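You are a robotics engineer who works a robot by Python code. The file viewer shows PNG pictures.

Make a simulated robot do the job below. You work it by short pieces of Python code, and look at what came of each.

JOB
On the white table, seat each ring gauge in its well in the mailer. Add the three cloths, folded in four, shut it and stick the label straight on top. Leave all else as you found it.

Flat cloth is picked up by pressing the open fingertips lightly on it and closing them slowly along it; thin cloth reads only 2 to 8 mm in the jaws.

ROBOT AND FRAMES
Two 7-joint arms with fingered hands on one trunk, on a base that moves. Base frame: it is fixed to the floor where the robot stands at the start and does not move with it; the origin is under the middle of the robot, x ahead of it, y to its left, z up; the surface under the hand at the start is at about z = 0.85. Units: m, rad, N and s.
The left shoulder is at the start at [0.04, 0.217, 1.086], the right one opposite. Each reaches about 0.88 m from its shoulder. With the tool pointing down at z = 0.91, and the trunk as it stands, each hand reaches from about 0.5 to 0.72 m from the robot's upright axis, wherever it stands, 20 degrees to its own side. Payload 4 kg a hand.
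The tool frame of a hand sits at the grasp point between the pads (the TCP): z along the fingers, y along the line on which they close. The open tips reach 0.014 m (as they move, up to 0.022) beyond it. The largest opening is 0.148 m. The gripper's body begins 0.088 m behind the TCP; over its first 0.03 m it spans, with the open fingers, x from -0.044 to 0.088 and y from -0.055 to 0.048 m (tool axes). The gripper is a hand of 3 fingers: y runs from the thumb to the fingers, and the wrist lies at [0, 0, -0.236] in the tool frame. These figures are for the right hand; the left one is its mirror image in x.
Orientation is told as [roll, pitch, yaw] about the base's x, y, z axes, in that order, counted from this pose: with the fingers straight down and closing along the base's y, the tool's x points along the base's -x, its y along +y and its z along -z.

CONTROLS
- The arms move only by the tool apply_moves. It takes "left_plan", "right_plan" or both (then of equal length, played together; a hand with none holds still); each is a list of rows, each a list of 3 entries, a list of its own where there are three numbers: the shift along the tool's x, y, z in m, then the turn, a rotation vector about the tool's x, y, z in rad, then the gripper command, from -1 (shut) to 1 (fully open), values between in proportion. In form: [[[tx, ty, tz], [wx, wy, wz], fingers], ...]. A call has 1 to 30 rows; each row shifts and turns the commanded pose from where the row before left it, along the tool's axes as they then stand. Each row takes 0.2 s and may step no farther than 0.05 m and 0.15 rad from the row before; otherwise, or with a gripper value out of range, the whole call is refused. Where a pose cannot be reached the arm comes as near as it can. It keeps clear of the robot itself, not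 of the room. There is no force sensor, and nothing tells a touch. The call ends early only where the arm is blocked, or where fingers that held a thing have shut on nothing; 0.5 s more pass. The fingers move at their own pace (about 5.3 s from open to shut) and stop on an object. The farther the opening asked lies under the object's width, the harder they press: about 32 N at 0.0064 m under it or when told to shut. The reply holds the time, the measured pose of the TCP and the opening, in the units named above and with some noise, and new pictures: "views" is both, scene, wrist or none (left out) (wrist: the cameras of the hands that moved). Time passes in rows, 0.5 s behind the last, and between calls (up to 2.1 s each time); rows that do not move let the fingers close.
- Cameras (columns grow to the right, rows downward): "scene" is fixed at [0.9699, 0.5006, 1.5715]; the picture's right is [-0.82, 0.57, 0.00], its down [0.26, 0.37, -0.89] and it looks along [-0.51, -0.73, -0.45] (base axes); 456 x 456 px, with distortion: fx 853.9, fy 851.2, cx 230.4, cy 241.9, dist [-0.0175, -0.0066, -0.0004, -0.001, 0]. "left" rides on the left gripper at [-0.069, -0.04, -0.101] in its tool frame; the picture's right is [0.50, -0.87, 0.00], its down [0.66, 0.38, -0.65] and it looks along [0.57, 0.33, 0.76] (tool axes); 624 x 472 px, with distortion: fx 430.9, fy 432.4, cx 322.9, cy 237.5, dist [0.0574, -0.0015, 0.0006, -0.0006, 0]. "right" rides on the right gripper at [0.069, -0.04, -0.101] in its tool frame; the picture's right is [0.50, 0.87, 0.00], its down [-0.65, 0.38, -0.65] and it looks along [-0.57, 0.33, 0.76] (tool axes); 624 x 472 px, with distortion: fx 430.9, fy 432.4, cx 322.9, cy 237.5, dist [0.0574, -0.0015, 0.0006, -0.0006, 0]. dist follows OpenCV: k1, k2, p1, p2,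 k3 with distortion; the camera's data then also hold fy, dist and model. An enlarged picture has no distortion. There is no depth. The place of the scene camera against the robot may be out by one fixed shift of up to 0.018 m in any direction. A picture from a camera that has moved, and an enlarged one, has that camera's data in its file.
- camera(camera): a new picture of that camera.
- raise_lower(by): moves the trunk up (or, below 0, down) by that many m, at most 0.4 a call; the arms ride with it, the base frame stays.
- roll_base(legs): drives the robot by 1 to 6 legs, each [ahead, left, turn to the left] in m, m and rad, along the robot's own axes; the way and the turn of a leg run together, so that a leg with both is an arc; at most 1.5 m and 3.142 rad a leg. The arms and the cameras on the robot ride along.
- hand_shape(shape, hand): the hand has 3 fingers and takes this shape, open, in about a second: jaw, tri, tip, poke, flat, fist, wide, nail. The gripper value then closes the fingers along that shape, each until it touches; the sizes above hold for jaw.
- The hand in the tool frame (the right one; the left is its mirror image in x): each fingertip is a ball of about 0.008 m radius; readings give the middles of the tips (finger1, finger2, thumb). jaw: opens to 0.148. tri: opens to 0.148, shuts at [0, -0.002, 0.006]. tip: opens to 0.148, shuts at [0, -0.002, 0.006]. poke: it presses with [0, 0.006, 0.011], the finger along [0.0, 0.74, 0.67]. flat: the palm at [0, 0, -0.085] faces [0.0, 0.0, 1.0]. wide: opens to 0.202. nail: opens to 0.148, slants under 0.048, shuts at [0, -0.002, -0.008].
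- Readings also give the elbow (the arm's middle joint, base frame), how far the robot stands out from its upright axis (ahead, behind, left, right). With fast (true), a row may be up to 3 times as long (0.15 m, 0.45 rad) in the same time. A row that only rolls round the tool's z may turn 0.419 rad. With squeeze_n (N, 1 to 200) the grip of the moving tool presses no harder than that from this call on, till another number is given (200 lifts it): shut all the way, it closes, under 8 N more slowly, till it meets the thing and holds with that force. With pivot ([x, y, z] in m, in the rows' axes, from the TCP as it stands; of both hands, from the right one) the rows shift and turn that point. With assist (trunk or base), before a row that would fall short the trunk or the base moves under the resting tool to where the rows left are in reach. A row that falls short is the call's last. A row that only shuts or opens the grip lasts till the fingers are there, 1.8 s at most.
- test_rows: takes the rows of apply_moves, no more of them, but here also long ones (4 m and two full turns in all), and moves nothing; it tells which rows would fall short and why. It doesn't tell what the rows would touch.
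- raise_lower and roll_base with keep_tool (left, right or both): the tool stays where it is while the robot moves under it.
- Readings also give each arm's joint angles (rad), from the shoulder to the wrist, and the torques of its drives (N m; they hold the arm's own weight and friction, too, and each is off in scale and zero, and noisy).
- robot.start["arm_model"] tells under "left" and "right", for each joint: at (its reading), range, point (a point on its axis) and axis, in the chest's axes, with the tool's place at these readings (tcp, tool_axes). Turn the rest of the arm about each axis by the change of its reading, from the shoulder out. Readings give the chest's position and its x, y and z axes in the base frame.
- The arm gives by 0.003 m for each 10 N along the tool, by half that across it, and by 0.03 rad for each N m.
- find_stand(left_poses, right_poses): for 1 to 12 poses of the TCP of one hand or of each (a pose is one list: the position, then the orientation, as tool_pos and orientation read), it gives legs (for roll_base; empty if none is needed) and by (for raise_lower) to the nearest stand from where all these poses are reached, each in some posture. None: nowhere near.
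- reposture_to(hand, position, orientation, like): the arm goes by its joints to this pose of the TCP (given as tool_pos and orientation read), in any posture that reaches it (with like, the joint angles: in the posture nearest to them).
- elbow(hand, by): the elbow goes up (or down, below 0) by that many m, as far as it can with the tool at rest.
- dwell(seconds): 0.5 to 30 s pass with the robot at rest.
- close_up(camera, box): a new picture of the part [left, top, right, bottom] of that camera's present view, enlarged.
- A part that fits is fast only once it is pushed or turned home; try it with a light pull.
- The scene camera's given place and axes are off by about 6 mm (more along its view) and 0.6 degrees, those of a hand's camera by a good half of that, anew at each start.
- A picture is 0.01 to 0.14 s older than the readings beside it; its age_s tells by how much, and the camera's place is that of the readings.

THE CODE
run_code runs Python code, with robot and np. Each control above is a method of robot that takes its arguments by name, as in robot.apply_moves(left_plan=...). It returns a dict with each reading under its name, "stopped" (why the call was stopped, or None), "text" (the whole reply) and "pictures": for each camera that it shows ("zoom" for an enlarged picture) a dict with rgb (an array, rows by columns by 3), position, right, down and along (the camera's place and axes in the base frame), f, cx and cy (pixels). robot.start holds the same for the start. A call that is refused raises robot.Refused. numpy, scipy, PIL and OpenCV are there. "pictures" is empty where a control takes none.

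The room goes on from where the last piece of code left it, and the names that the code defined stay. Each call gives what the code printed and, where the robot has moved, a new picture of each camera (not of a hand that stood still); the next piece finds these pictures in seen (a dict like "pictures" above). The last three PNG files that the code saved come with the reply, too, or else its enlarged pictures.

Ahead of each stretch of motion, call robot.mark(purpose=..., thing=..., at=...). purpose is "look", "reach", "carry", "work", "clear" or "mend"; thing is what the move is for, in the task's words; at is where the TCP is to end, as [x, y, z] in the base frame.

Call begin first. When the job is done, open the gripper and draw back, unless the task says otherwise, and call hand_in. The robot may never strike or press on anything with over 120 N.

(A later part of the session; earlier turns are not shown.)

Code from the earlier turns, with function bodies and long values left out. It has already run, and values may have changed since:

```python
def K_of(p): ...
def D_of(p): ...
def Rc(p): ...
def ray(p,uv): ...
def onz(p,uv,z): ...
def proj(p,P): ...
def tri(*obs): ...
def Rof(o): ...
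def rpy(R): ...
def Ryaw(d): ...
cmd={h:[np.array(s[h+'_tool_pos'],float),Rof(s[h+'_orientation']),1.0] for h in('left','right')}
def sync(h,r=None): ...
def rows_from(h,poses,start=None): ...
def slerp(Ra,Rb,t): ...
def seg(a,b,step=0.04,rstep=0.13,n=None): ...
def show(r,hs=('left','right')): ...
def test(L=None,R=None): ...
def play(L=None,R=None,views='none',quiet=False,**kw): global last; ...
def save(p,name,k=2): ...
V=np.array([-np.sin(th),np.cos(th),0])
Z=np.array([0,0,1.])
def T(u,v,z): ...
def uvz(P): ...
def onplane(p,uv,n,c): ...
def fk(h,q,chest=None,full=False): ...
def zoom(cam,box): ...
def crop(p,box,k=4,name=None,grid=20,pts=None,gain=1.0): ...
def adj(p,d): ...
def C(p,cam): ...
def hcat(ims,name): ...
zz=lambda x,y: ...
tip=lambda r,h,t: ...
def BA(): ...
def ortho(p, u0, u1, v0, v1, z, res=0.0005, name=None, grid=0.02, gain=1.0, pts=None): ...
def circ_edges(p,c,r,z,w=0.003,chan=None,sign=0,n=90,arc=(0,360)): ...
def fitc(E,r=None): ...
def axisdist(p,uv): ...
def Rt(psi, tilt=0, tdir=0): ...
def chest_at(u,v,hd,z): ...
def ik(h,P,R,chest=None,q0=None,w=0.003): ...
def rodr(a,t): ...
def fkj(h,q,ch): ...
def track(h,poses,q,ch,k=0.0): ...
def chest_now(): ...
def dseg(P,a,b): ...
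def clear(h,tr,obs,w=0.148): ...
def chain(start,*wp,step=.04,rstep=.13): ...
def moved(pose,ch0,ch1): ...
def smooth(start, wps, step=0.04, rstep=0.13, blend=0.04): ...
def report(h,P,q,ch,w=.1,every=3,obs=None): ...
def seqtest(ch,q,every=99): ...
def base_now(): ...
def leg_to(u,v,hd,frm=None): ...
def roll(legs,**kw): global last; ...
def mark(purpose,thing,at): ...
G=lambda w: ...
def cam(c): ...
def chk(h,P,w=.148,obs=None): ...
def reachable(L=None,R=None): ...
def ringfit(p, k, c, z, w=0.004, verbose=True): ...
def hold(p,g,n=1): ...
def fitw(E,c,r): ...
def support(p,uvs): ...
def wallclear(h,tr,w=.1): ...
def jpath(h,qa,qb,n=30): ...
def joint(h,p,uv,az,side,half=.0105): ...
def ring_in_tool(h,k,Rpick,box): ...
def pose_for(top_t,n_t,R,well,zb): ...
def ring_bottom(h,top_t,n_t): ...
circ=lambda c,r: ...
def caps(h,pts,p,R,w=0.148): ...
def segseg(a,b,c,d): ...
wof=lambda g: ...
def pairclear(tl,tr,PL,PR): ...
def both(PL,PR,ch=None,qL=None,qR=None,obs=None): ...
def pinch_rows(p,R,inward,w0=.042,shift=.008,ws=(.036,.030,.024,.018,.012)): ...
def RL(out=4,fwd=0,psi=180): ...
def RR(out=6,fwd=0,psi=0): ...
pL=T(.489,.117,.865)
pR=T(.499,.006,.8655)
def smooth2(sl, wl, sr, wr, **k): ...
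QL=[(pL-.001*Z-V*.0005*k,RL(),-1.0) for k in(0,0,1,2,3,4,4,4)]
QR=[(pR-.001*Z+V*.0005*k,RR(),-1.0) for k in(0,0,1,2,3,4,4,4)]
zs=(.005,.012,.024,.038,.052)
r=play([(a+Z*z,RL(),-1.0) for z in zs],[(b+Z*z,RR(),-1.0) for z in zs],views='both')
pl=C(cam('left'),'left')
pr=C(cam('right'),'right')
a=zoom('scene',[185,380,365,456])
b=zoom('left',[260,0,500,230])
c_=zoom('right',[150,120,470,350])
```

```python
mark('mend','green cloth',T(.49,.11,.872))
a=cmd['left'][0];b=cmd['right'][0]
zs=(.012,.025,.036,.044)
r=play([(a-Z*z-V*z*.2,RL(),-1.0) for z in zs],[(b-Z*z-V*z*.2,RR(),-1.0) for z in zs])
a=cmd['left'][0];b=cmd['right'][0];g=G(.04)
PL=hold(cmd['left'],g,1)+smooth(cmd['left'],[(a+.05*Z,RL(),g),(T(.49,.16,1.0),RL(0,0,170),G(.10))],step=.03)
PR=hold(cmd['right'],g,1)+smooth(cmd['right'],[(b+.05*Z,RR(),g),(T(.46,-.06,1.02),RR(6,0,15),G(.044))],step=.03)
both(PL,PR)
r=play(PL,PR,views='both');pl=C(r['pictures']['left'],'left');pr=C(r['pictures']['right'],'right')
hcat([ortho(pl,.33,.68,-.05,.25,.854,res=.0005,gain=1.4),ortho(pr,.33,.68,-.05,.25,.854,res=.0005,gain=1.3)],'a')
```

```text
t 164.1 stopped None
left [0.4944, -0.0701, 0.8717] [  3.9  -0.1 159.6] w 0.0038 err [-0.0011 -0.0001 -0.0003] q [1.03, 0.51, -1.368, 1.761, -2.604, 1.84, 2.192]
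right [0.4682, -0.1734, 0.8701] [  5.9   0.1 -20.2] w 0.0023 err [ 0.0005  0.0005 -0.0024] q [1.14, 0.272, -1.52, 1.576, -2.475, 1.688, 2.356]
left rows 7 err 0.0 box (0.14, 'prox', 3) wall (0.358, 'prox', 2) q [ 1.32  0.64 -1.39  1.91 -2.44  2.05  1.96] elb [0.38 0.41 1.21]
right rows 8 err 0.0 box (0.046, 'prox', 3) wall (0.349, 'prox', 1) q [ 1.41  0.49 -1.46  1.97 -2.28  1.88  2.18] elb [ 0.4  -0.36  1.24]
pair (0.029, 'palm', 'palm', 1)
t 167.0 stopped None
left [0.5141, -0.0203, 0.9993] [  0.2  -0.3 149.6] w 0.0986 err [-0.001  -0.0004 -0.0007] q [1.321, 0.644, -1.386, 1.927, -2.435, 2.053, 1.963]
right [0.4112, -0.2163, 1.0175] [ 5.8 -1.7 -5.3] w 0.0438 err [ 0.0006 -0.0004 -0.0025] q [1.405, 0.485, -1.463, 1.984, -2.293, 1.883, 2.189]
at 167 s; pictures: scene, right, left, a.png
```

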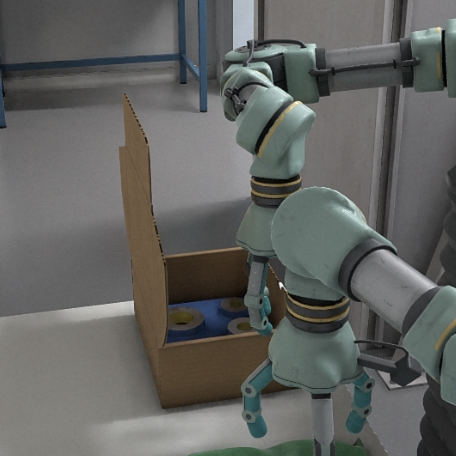

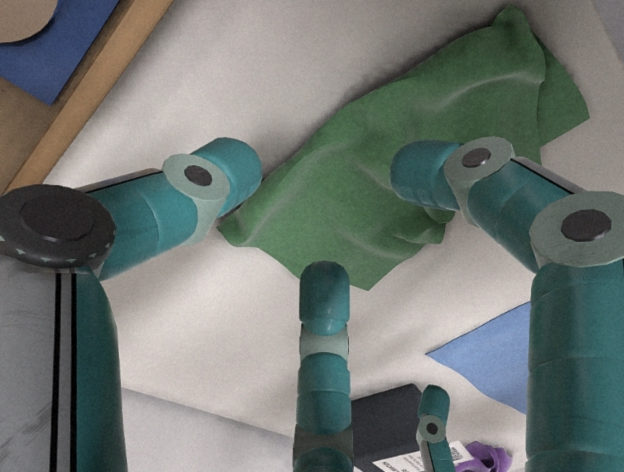

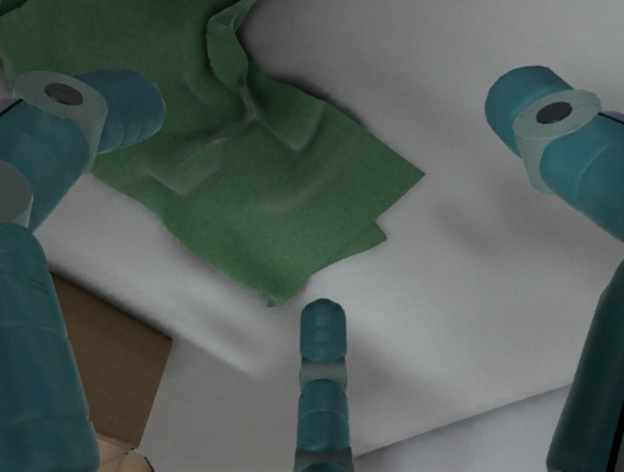

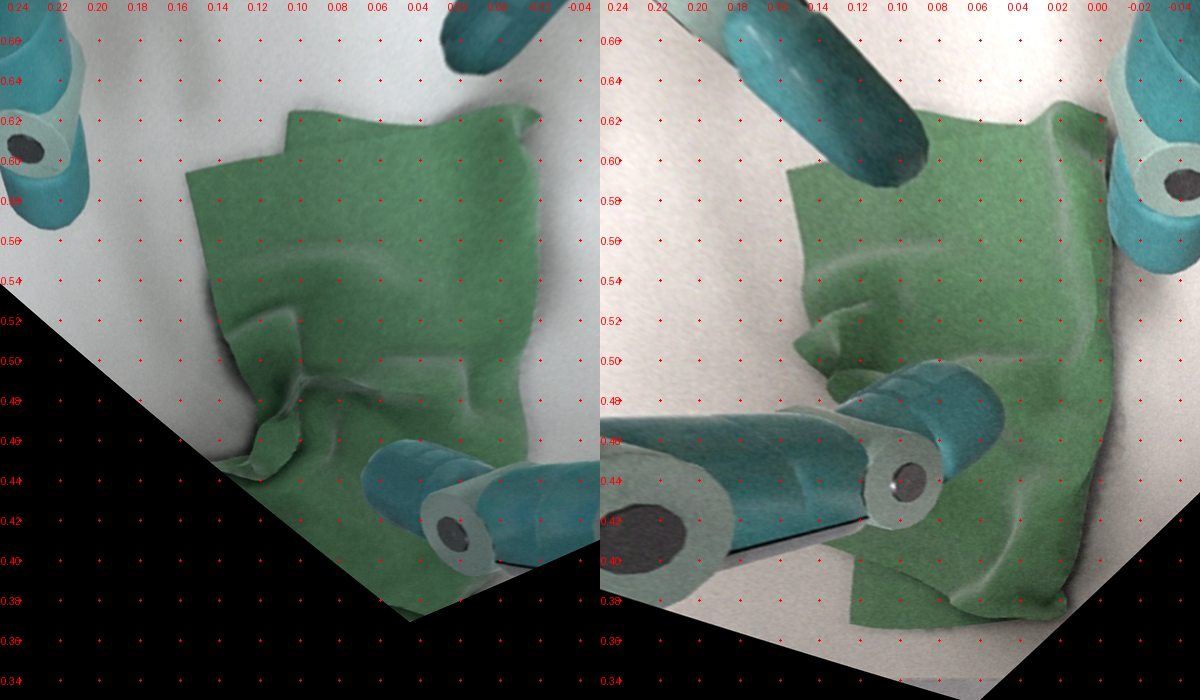

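```python
mark('mend','green cloth',T(.584,.141,.865))
g=G(.036)
PL,PR=smooth2(cmd['left'],[(T(.57,.15,.97),Rt(152),g),(T(.586,.143,.92),Rt(147),g)],cmd['right'],[(T(.42,.08,.99),Rt(80),g),(T(.42,.13,.94),Rt(95),g)],step=.03)
both(PL,PR)
if reachable(PL,PR):
    r=play(PL,PR,views='wrist');pl=C(r['pictures']['left'],'left');pr=C(r['pictures']['right'],'right')
    hcat([ortho(pl,.5,.66,.06,.22,.853,res=.00025,gain=1.5,grid=.01),ortho(pr,.34,.5,.06,.22,.855,res=.00025,gain=1.5,grid=.01)],'a')
```

```text
left rows 13 err 0.0001 box (0.14, 'prox', 9) wall (0.276, 'wrist', 12) q [ 1.28  0.44 -1.49  1.38 -2.38  1.78  1.38] elb [0.4  0.35 1.19]
right rows 13 err 0.0 box (0.067, 'fing', 0) wall (0.404, 'wrist', 0) q [ 1.44 -0.11 -1.78  1.57 -2.2   1.65  1.12] elb [ 0.43 -0.14  1.23]
pair (0.04, 'prox', 'prox', 12)
t 170.1 stopped None
left [0.5988, -0.0686, 0.9196] [  0.2   0.1 126.7] w 0.0357 err [-0.0004  0.0006 -0.0004] q [1.279, 0.456, -1.487, 1.412, -2.379, 1.784, 1.4]
right [0.4396, -0.0234, 0.9376] [ 0.3  0.  74.6] w 0.0351 err [ 0.0006  0.0004 -0.0024] q [1.44, -0.113, -1.78, 1.573, -2.201, 1.649, 1.127]
at 170 s; pictures: scene, right, left, a.png
```

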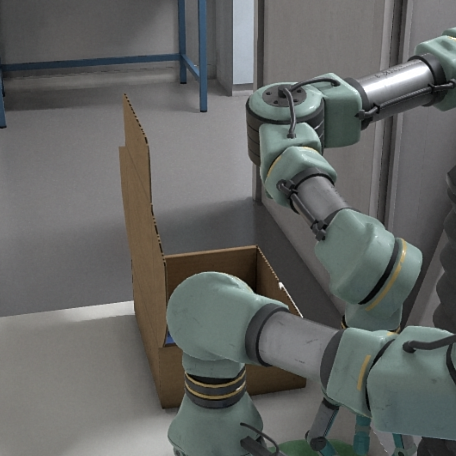

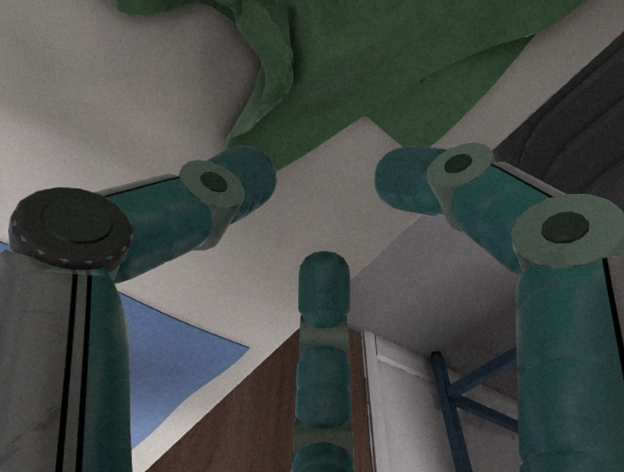

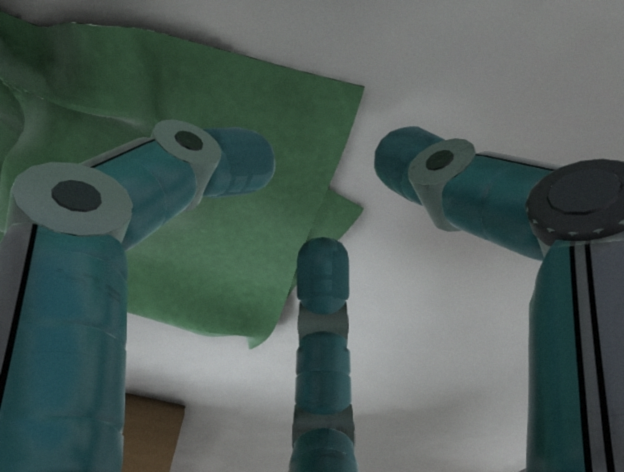

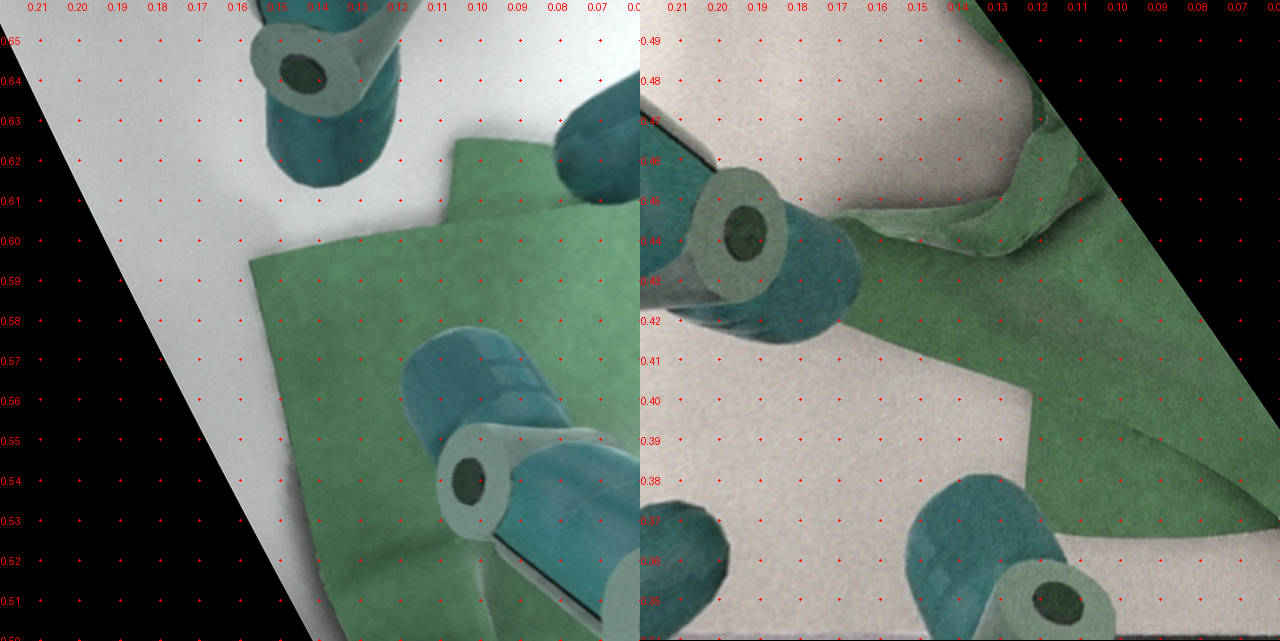

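```python
PL,PR=smooth2(cmd['left'],[(T(.5855,.1415,.89),Rt(147),g)],cmd['right'],[(T(.428,.168,.895),Rt(85),g)],step=.02)
both(PL,PR)
r=play(PL,PR,views='wrist');pr=C(zoom('right',[160,30,480,280]),'right')
hcat([ortho(pr,.38,.48,.11,.21,.854,res=.00015,gain=1.7,grid=.01),crop(pr,(0,0,624,472),1.4,grid=0,gain=1.8)],'a')
```

```text
left rows 4 err 0.0001 box (0.135, 'wrist', 3) wall (0.276, 'wrist', 0) q [ 1.23  0.42 -1.49  1.34 -2.4   1.73  1.39] elb [0.4  0.34 1.17]
right rows 4 err 0.0 box (0.104, 'elbow', 0) wall (0.411, 'prox', 3) q [ 1.33 -0.22 -1.8   1.34 -2.25  1.61  1.22] elb [ 0.41 -0.1   1.2 ]
pair (0.022, 'fore', 'wrist', 3)
t 171.4 stopped None
left [0.5978, -0.0703, 0.8896] [  0.2   0.2 126.7] w 0.0357 err [-0.0004  0.0001 -0.0004] q [1.227, 0.436, -1.491, 1.367, -2.396, 1.728, 1.405]
right [0.4598, 0.01, 0.8926] [ 0.2  0.4 64.9] w 0.0351 err [ 0.0001  0.0009 -0.0024] q [1.335, -0.234, -1.805, 1.337, -2.241, 1.616, 1.216]
at 171 s; pictures: scene, right, left, a.png
```

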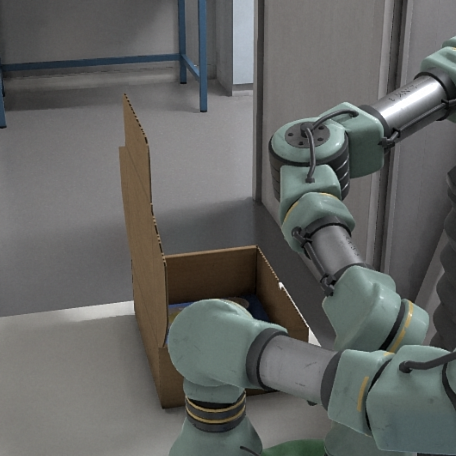

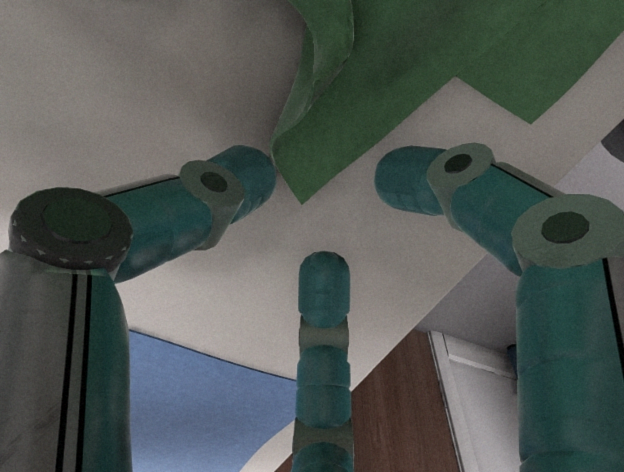

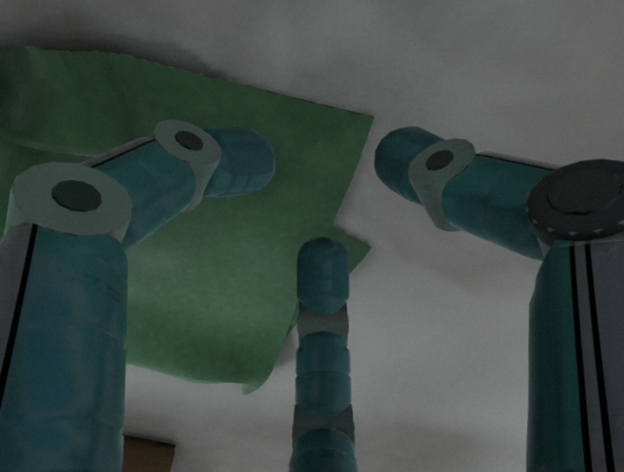

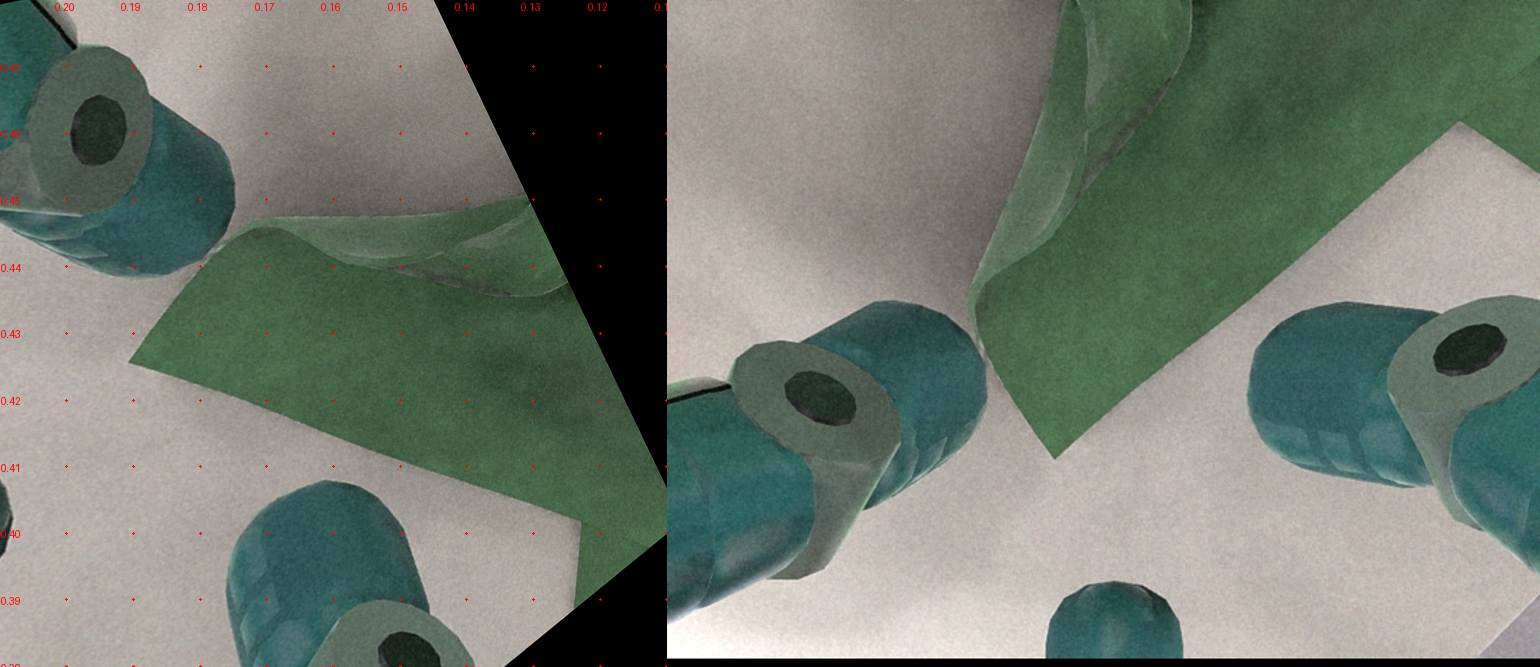

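```python
pL=T(.5855,.1415,.8625);pR=T(.4335,.1705,.864);RLc=Rt(147);RRc=Rt(76)
PL,PR=smooth2(cmd['left'],[(pL+.008*Z,RLc,g)],cmd['right'],[(pR+.008*Z,RRc,g)],step=.015)
PL+=[(pL+.003*Z,RLc,g),(pL,RLc,g),(pL,RLc,g)]+[(pL,RLc,-1.)]*3;PR+=[(pR+.003*Z,RRc,g),(pR,RRc,g),(pR,RRc,g)]+[(pR,RRc,-1.)]*3
r=play(PL,PR);print(r['left_fingertips'],r['right_fingertips'])
if not r['stopped']:
    PL,PR=smooth2(cmd['left'],[(pL+.015*Z,RLc,-1),(T(.615,.14,.92),Rt(140),-1)],cmd['right'],[(pR+.015*Z,RRc,-1),(T(.405,.155,.922),Rt(85),-1)],step=.018,blend=.01)
    r=play(PL,PR,views='both');print(r['left_fingertips'],r['right_fingertips'])
```

```text
t 175.0 stopped None
left [0.5972, -0.0709, 0.8641] [  0.2   0.3 126.7] w 0.0029 err [-0.001  -0.0005  0.0016] q [1.182, 0.419, -1.489, 1.314, -2.407, 1.677, 1.4]
right [0.4668, 0.0102, 0.8655] [ 0.   0.  55.4] w 0.0023 err [0.0011 0.0007 0.0015] q [1.267, -0.248, -1.806, 1.25, -2.283, 1.59, 1.335]
[[-0.0015, 0.0063, 0.0032], [0.006, 0.0009, 0.0026], [-0.0003, -0.0052, 0.0034]] [[0.0101, 0.0051, 0.0044], [-0.0053, 0.0052, 0.0055], [-0.0005, -0.0059, 0.0053]]
STOPPED t: 176.6
left_tool_pos: [0.6241, -0.0823, 0.9195]
left_orientation: [0.002, 0.002, 2.089]
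left_grip_width: 0.0
left_shape: jaw
left_fingertips: [[-0.0044, 0.005, 0.0063], [0.0073, 0.0028, 0.0055], [-0.0001, -0.007, 0.0069]]
left_joint angles: [1.307, 0.391, -1.511, 1.246, -2.328, 1.745, 1.201]
left_joint torques: [12.24, 1.46, 5.76, 0.78, -0.04, -0.1, 0.03]
left_elbow: [0.496, 0.168, 1.198]
right_tool_pos: [0.4345, 0.0052, 0.9196]
right_orientation: [-0.002, 0.0, 1.124]
right_grip_width: 0.0023
right_shape: jaw
right_fingertips: [[0.0101, 0.0051, 0.0044], [-0.0035, 0.0055, 0.0051], [-0.0005, -0.0059, 0.0053]]
right_joint angles: [1.386, -0.187, -1.787, 1.515, -2.253, 1.656, 1.328]
right_joint torques: [18.54, -0.9, 6.78, 2.88, -0.11, -0.19, -0.47]
right_elbow: [0.347, -0.255, 1.215]
left joints allow a turn about the tool's z of: [4.363, -2.094]
right joints allow a turn about the tool's z of: [2.094, -4.363]
trunk travel left (down, up): [-0.456, 0.05]
robot x, y, heading: [0.0282, -0.0048, -0.356]
stands out: [0.64, 0.28, 0.4, 0.28]
chest position: [0.0342, -0.0079, 1.2858]
chest axes: [[0.9365, -0.3507, -0.005], [0.3507, 0.9365, -0.0011], [0.005, -0.0007, 1.0]]
stopped in row 5 (left hand): the held thing left the tool; the commanded pose is now the measured one
t 176.6 stopped stopped in row 5 (left hand): the held thing left the tool; the commanded pose is now the measured one
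left [0.6241, -0.0823, 0.9195] [  0.1   0.1 119.7] w 0.0 err [0. 0. 0.] q [1.307, 0.391, -1.511, 1.246, -2.328, 1.745, 1.201]
right [0.4345, 0.0052, 0.9196] [-0.1  0.  64.4] w 0.0023 err [0. 0. 0.] q [1.386, -0.187, -1.787, 1.515, -2.253, 1.656, 1.328]
[[-0.0044, 0.005, 0.0063], [0.0073, 0.0028, 0.0055], [-0.0001, -0.007, 0.0069]] [[0.0101, 0.0051, 0.0044], [-0.0035, 0.0055, 0.0051], [-0.0005, -0.0059, 0.0053]]
at 177 s; pictures: scene, right, left
```

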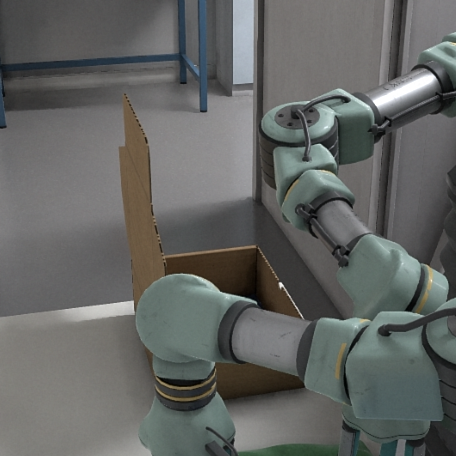

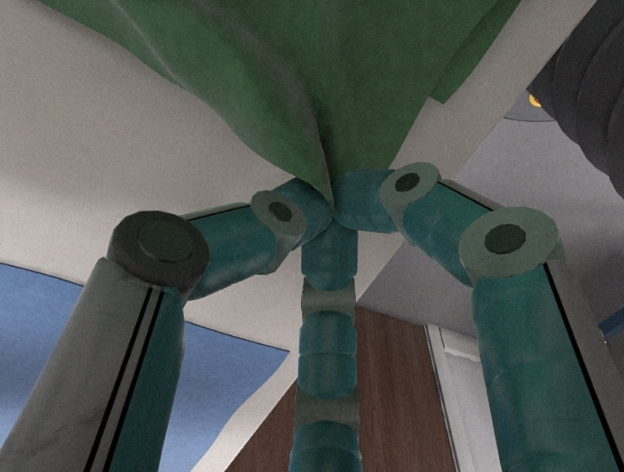

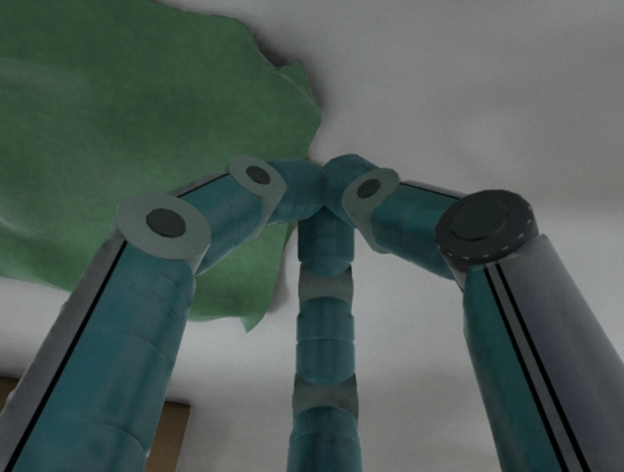

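```python
pl=C(zoom('left',[160,0,440,230]),'left')
hcat([ortho(pl,.53,.65,.07,.19,.854,res=.0002,gain=1.7,grid=.01),crop(pl,(0,0,624,472),1.4,grid=0,gain=2)],'a')
```

```text
at 177 s; pictures: a.png
```

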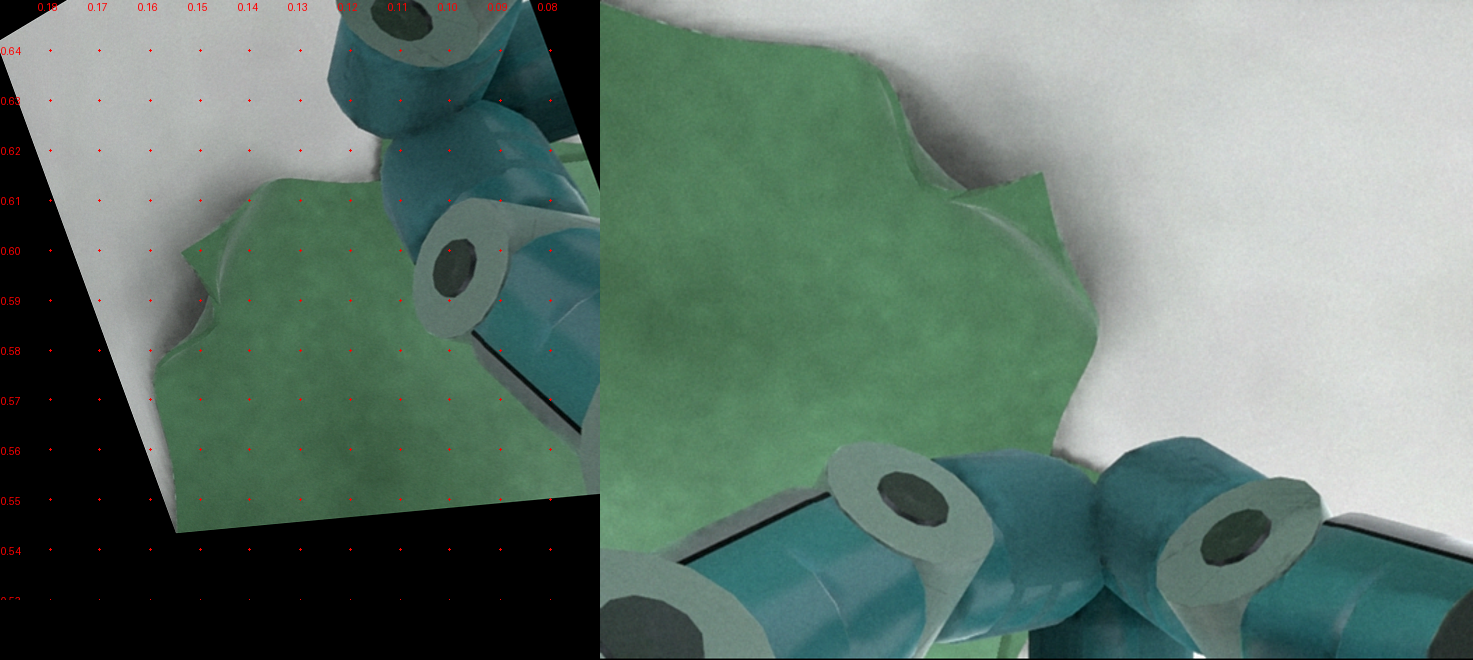

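```python
g=G(.046);pL=T(.587,.139,.861);RLc=Rt(137)
cmd['right'][2]=-1.0
PL=smooth(cmd['left'],[(pL+.03*Z,RLc,g),(pL+.01*Z,RLc,g)],step=.012,blend=.005)+[(pL+.01*Z,RLc,g)]*2+[(pL+.004*Z,RLc,g),(pL,RLc,g),(pL,RLc,g)]
r=play(PL);print(r['left_fingertips'])
r=play([(pL,RLc,-1.)]*3,views='wrist');print(r['left_fingertips'])
a=zoom('left',[200,110,450,300]);crop(a,(0,0,624,472),1.3,'a',grid=0,gain=1.8)
```

```text
t 179.6 stopped None
left [0.5993, -0.0741, 0.8657] [  0.3   0.3 116.7] w 0.0458 err [ 0.0005 -0.0008  0.0047] q [1.204, 0.408, -1.522, 1.295, -2.367, 1.653, 1.234]
[[-0.0273, 0.015, 0.0059], [0.0261, 0.0157, 0.0048], [-0.0004, -0.0309, 0.0054]]
t 182.4 stopped None
left [0.5993, -0.0736, 0.8653] [  0.1   0.1 116.8] w 0.0055 err [ 0.0005 -0.0003  0.0043] q [1.206, 0.408, -1.525, 1.297, -2.37, 1.656, 1.237]
[[-0.0075, 0.007, 0.0042], [0.0072, 0.0056, 0.0041], [0.0001, -0.0051, 0.0048]]
at 184 s; pictures: scene, left, a.png
```

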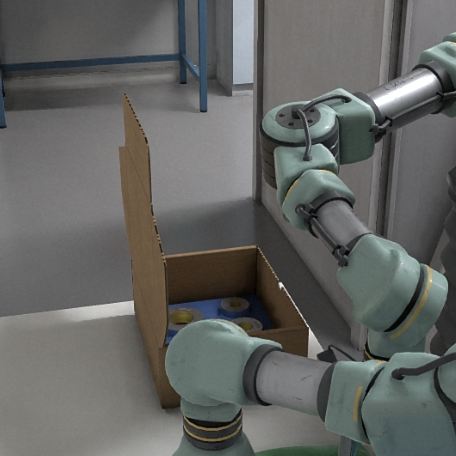

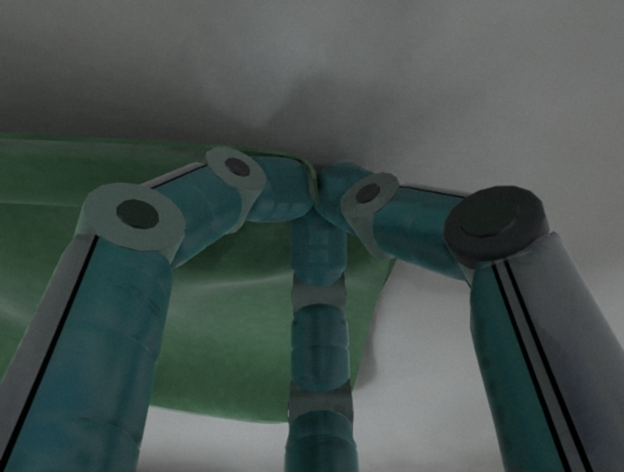

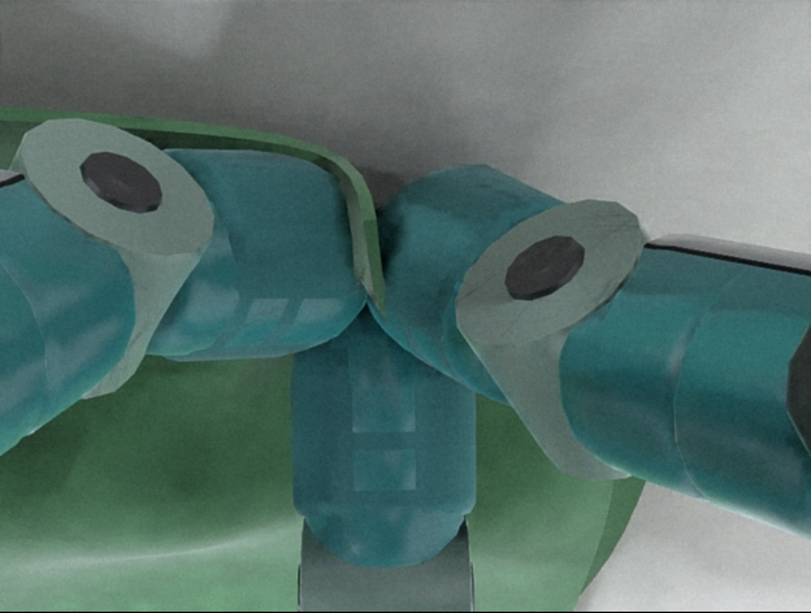

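```python
mark('work','green cloth',T(.62,.21,1.18))
b=uvz(cmd['right'][0])
PL,PR=smooth2(cmd['left'],[(pL+.02*Z,RLc,-1),(T(.605,.135,.93),RLc,-1),(T(.62,.13,1.0),Rt(135),-1)],cmd['right'],[(T(*b),cmd['right'][1],-1),(T(.405,.14,.935),Rt(85),-1),(T(.40,.13,1.002),Rt(85),-1)],step=.018,blend=.01)
both(PL,PR)
r=play(PL,PR,views='both');print(r['left_fingertips'],r['right_fingertips'])
```

```text
left rows 10 err 0.0002 box (0.128, 'prox', 8) wall (0.238, 'prox', 9) q [ 1.46  0.37 -1.53  1.25 -2.26  1.86  1.07] elb [0.42 0.33 1.25]
right rows 10 err 0.0001 box (0.101, 'elbow', 6) wall (0.416, 'elbow', 9) q [ 1.53 -0.1  -1.69  1.69 -2.16  1.76  1.33] elb [ 0.43 -0.15  1.27]
pair (0.04, 'fore1', 'wrist', 0)
t 186.6 stopped None
left [0.6217, -0.0927, 1.0] [  0.8  -0.5 114.7] w 0.0052 err [-0.0049  0.0005  0.    ] q [1.466, 0.386, -1.538, 1.288, -2.248, 1.873, 1.094]
right [0.4247, -0.0183, 1.0021] [-0.5 -0.1 64.6] w 0.0023 err [ 0.0044 -0.0015  0.0001] q [1.543, -0.105, -1.691, 1.689, -2.169, 1.756, 1.34]
[[-0.0048, 0.0113, 0.0035], [0.0057, 0.007, 0.0034], [0.0001, -0.0051, 0.0048]] [[0.0101, 0.0051, 0.0044], [-0.0033, 0.0034, 0.0051], [-0.0005, -0.0059, 0.0053]]
at 188 s; pictures: scene, right, left
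```

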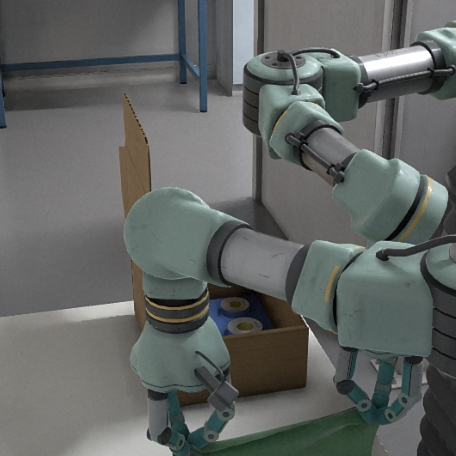

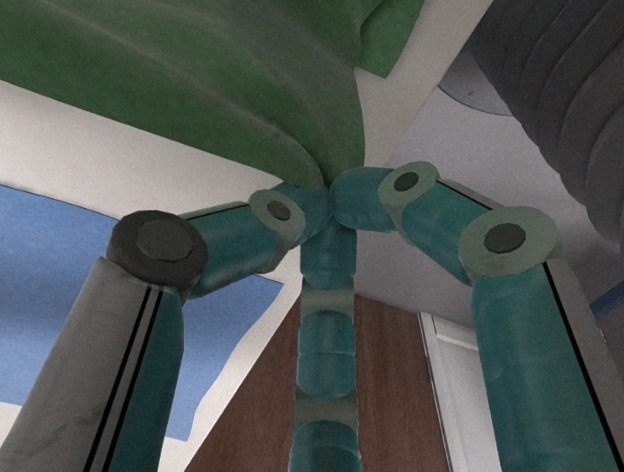

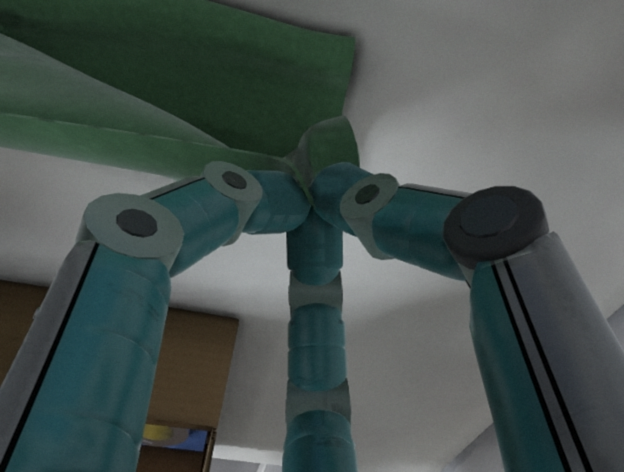

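```python
PL,PR=smooth2(cmd['left'],[(T(.612,.13,1.03),Rt(135),-1),(T(.618,.15,1.14),Rt(135),-1),(T(.62,.205,1.19),Rt(135),-1)],cmd['right'],[(T(.407,.13,1.032),Rt(85),-1),(T(.413,.15,1.142),Rt(85),-1),(T(.415,.205,1.192),Rt(85),-1)],step=.02,blend=.02)
both(PL,PR)
if reachable(PL,PR):
    r=play(PL,PR,views='both');a=zoom('scene',[150,200,456,456])
```

```text
left rows 13 err 0.0001 box (0.127, 'prox', 0) wall (0.238, 'prox', 12) q [ 1.84  0.49 -1.61  1.21 -2.13  2.16  0.77] elb [0.4  0.37 1.37]
right rows 13 err 0.0 box (0.103, 'elbow', 0) wall (0.414, 'elbow', 1) q [ 1.91 -0.31 -1.51  1.26 -1.91  1.99  1.01] elb [ 0.39 -0.07  1.4 ]
pair (0.038, 'fore1', 'wrist', 12)
t 190.8 stopped None
left [0.6514, -0.022, 1.1908] [  0.3   0.  114.8] w 0.0049 err [-0.0012  0.0008  0.0008] q [1.854, 0.499, -1.62, 1.229, -2.112, 2.152, 0.785]
right [0.4617, 0.0481, 1.1918] [-0.1  0.1 64.5] w 0.0023 err [ 0.0014 -0.0002 -0.0002] q [1.929, -0.311, -1.515, 1.26, -1.89, 1.983, 1.023]
at 192 s; pictures: scene, right, left, 224_zoom.png
```

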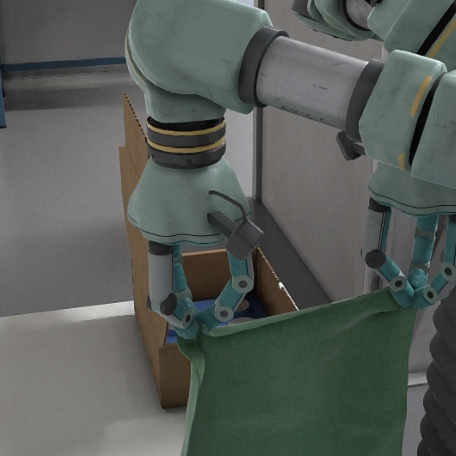

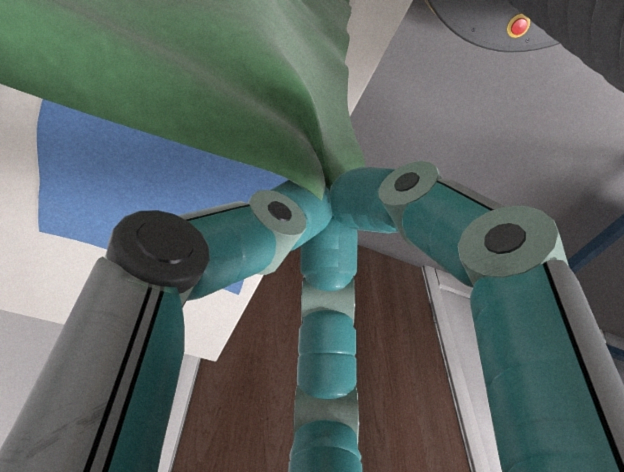

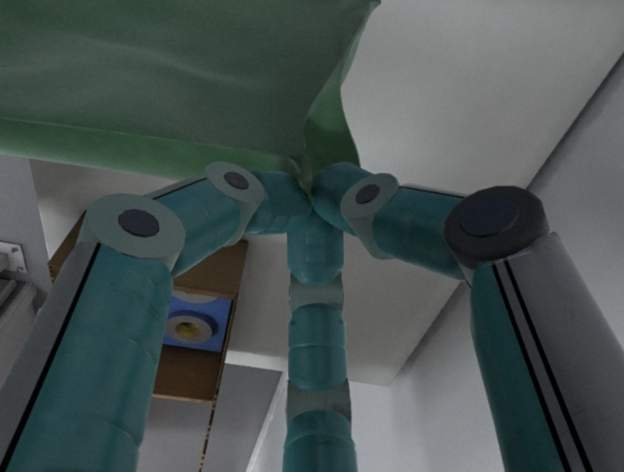

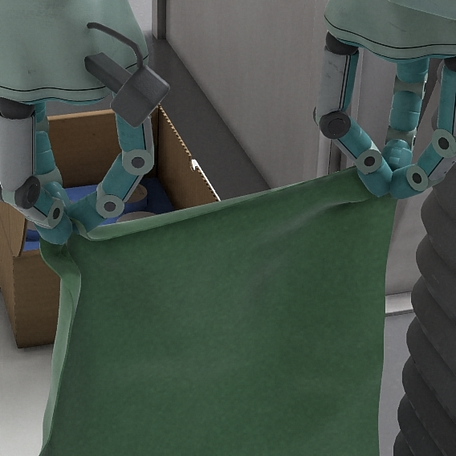

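```python
way=[(.222,1.18),(.20,1.155),(.15,1.11),(.09,1.05),(.036,.992)]
PL,PR=smooth2(cmd['left'],[(T(.62,v,z),Rt(135),-1) for v,z in way],cmd['right'],[(T(.415,v,z+.002),Rt(85),-1) for v,z in way],step=.014,blend=.015)
way=[(.06,.975),(.10,.945)]
QL,QR=smooth2(PL[-1],[(T(.62,v,z),Rt(135),-1) for v,z in way],PR[-1],[(T(.415,v,z+.002),Rt(85),-1) for v,z in way],step=.014,blend=.015)
both(PL+QL,PR+QR);mark('work','green cloth',T(.62,.17,.875))
if reachable(PL+QL,PR+QR):
    r=play(PL+QL,PR+QR,views='both');pl=C(r['pictures']['left'],'left');pr=C(r['pictures']['right'],'right')
    hcat([ortho(pl,.33,.70,-.05,.28,.853,res=.0005,gain=1.5),ortho(pr,.33,.70,-.05,.28,.853,res=.0005,gain=1.3)],'a')
```

```text
left rows 31 err 0.0002 box (0.037, 'palm', 23) wall (0.238, 'prox', 30) q [ 1.38  0.28 -1.56  1.16 -2.27  1.76  1.13] elb [0.42 0.3  1.22]
right rows 31 err 0.0001 box (0.094, 'elbow', 26) wall (0.409, 'elbow', 17) q [ 1.45 -0.02 -1.77  1.7  -2.22  1.66  1.32] elb [ 0.43 -0.17  1.24]
pair (0.035, 'fore1', 'wrist', 1)
t 201.3 stopped None
left [0.6149, -0.1222, 0.946] [  0.2  -0.1 114.8] w 0.0049 err [-0.0013 -0.0009  0.001 ] q [1.372, 0.3, -1.545, 1.199, -2.286, 1.773, 1.145]
right [0.4254, -0.0509, 0.9478] [-0.2  0.  64.6] w 0.0023 err [ 0.0015 -0.0007  0.0008] q [1.45, -0.03, -1.765, 1.698, -2.232, 1.677, 1.33]
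at 202 s; pictures: scene, right, left, a.png
```

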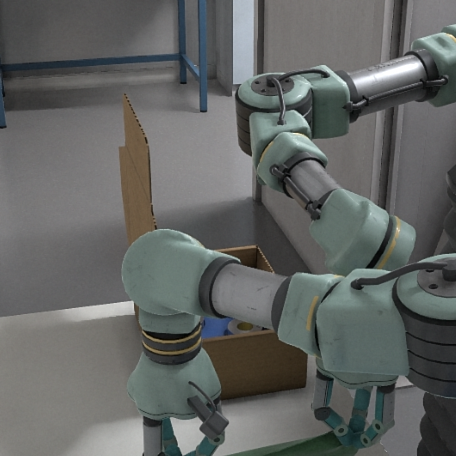

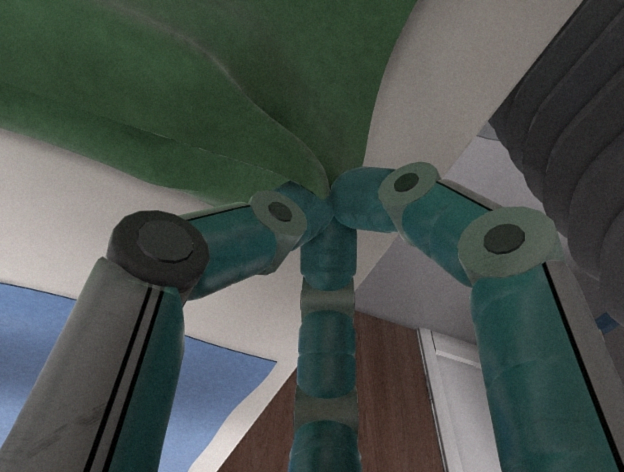

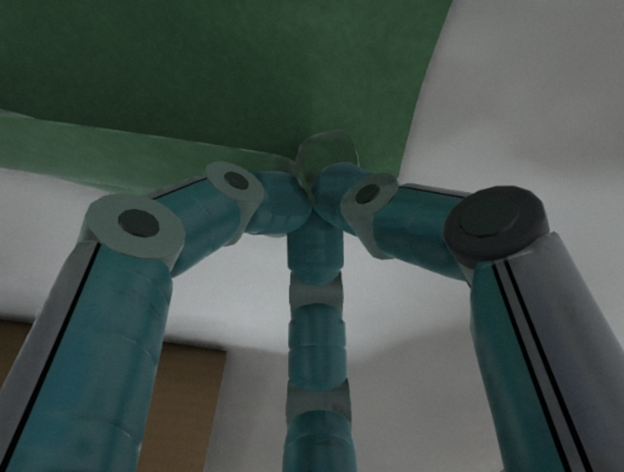

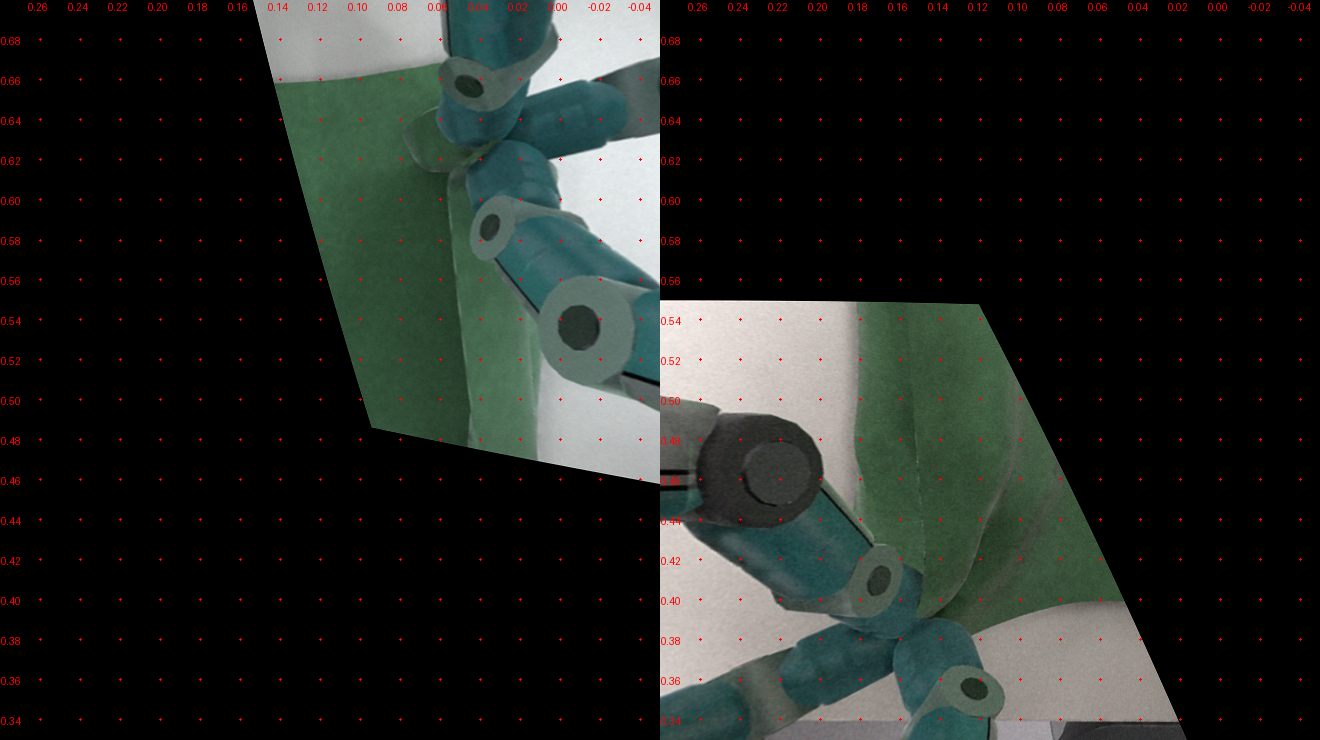

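```python
a=zoom('right',[0,70,260,240]);b=zoom('left',[0,80,240,230]);hcat([crop(x,(0,0,624,472),1.4,grid=0,gain=1.8) for x in(a,b)],'a')
c_=zoom('right',[100,150,220,220]);crop(c_,(0,0,624,472),1.5,'b',grid=0,gain=1.8)
```

```text
at 207 s; pictures: a.png, b.png
```

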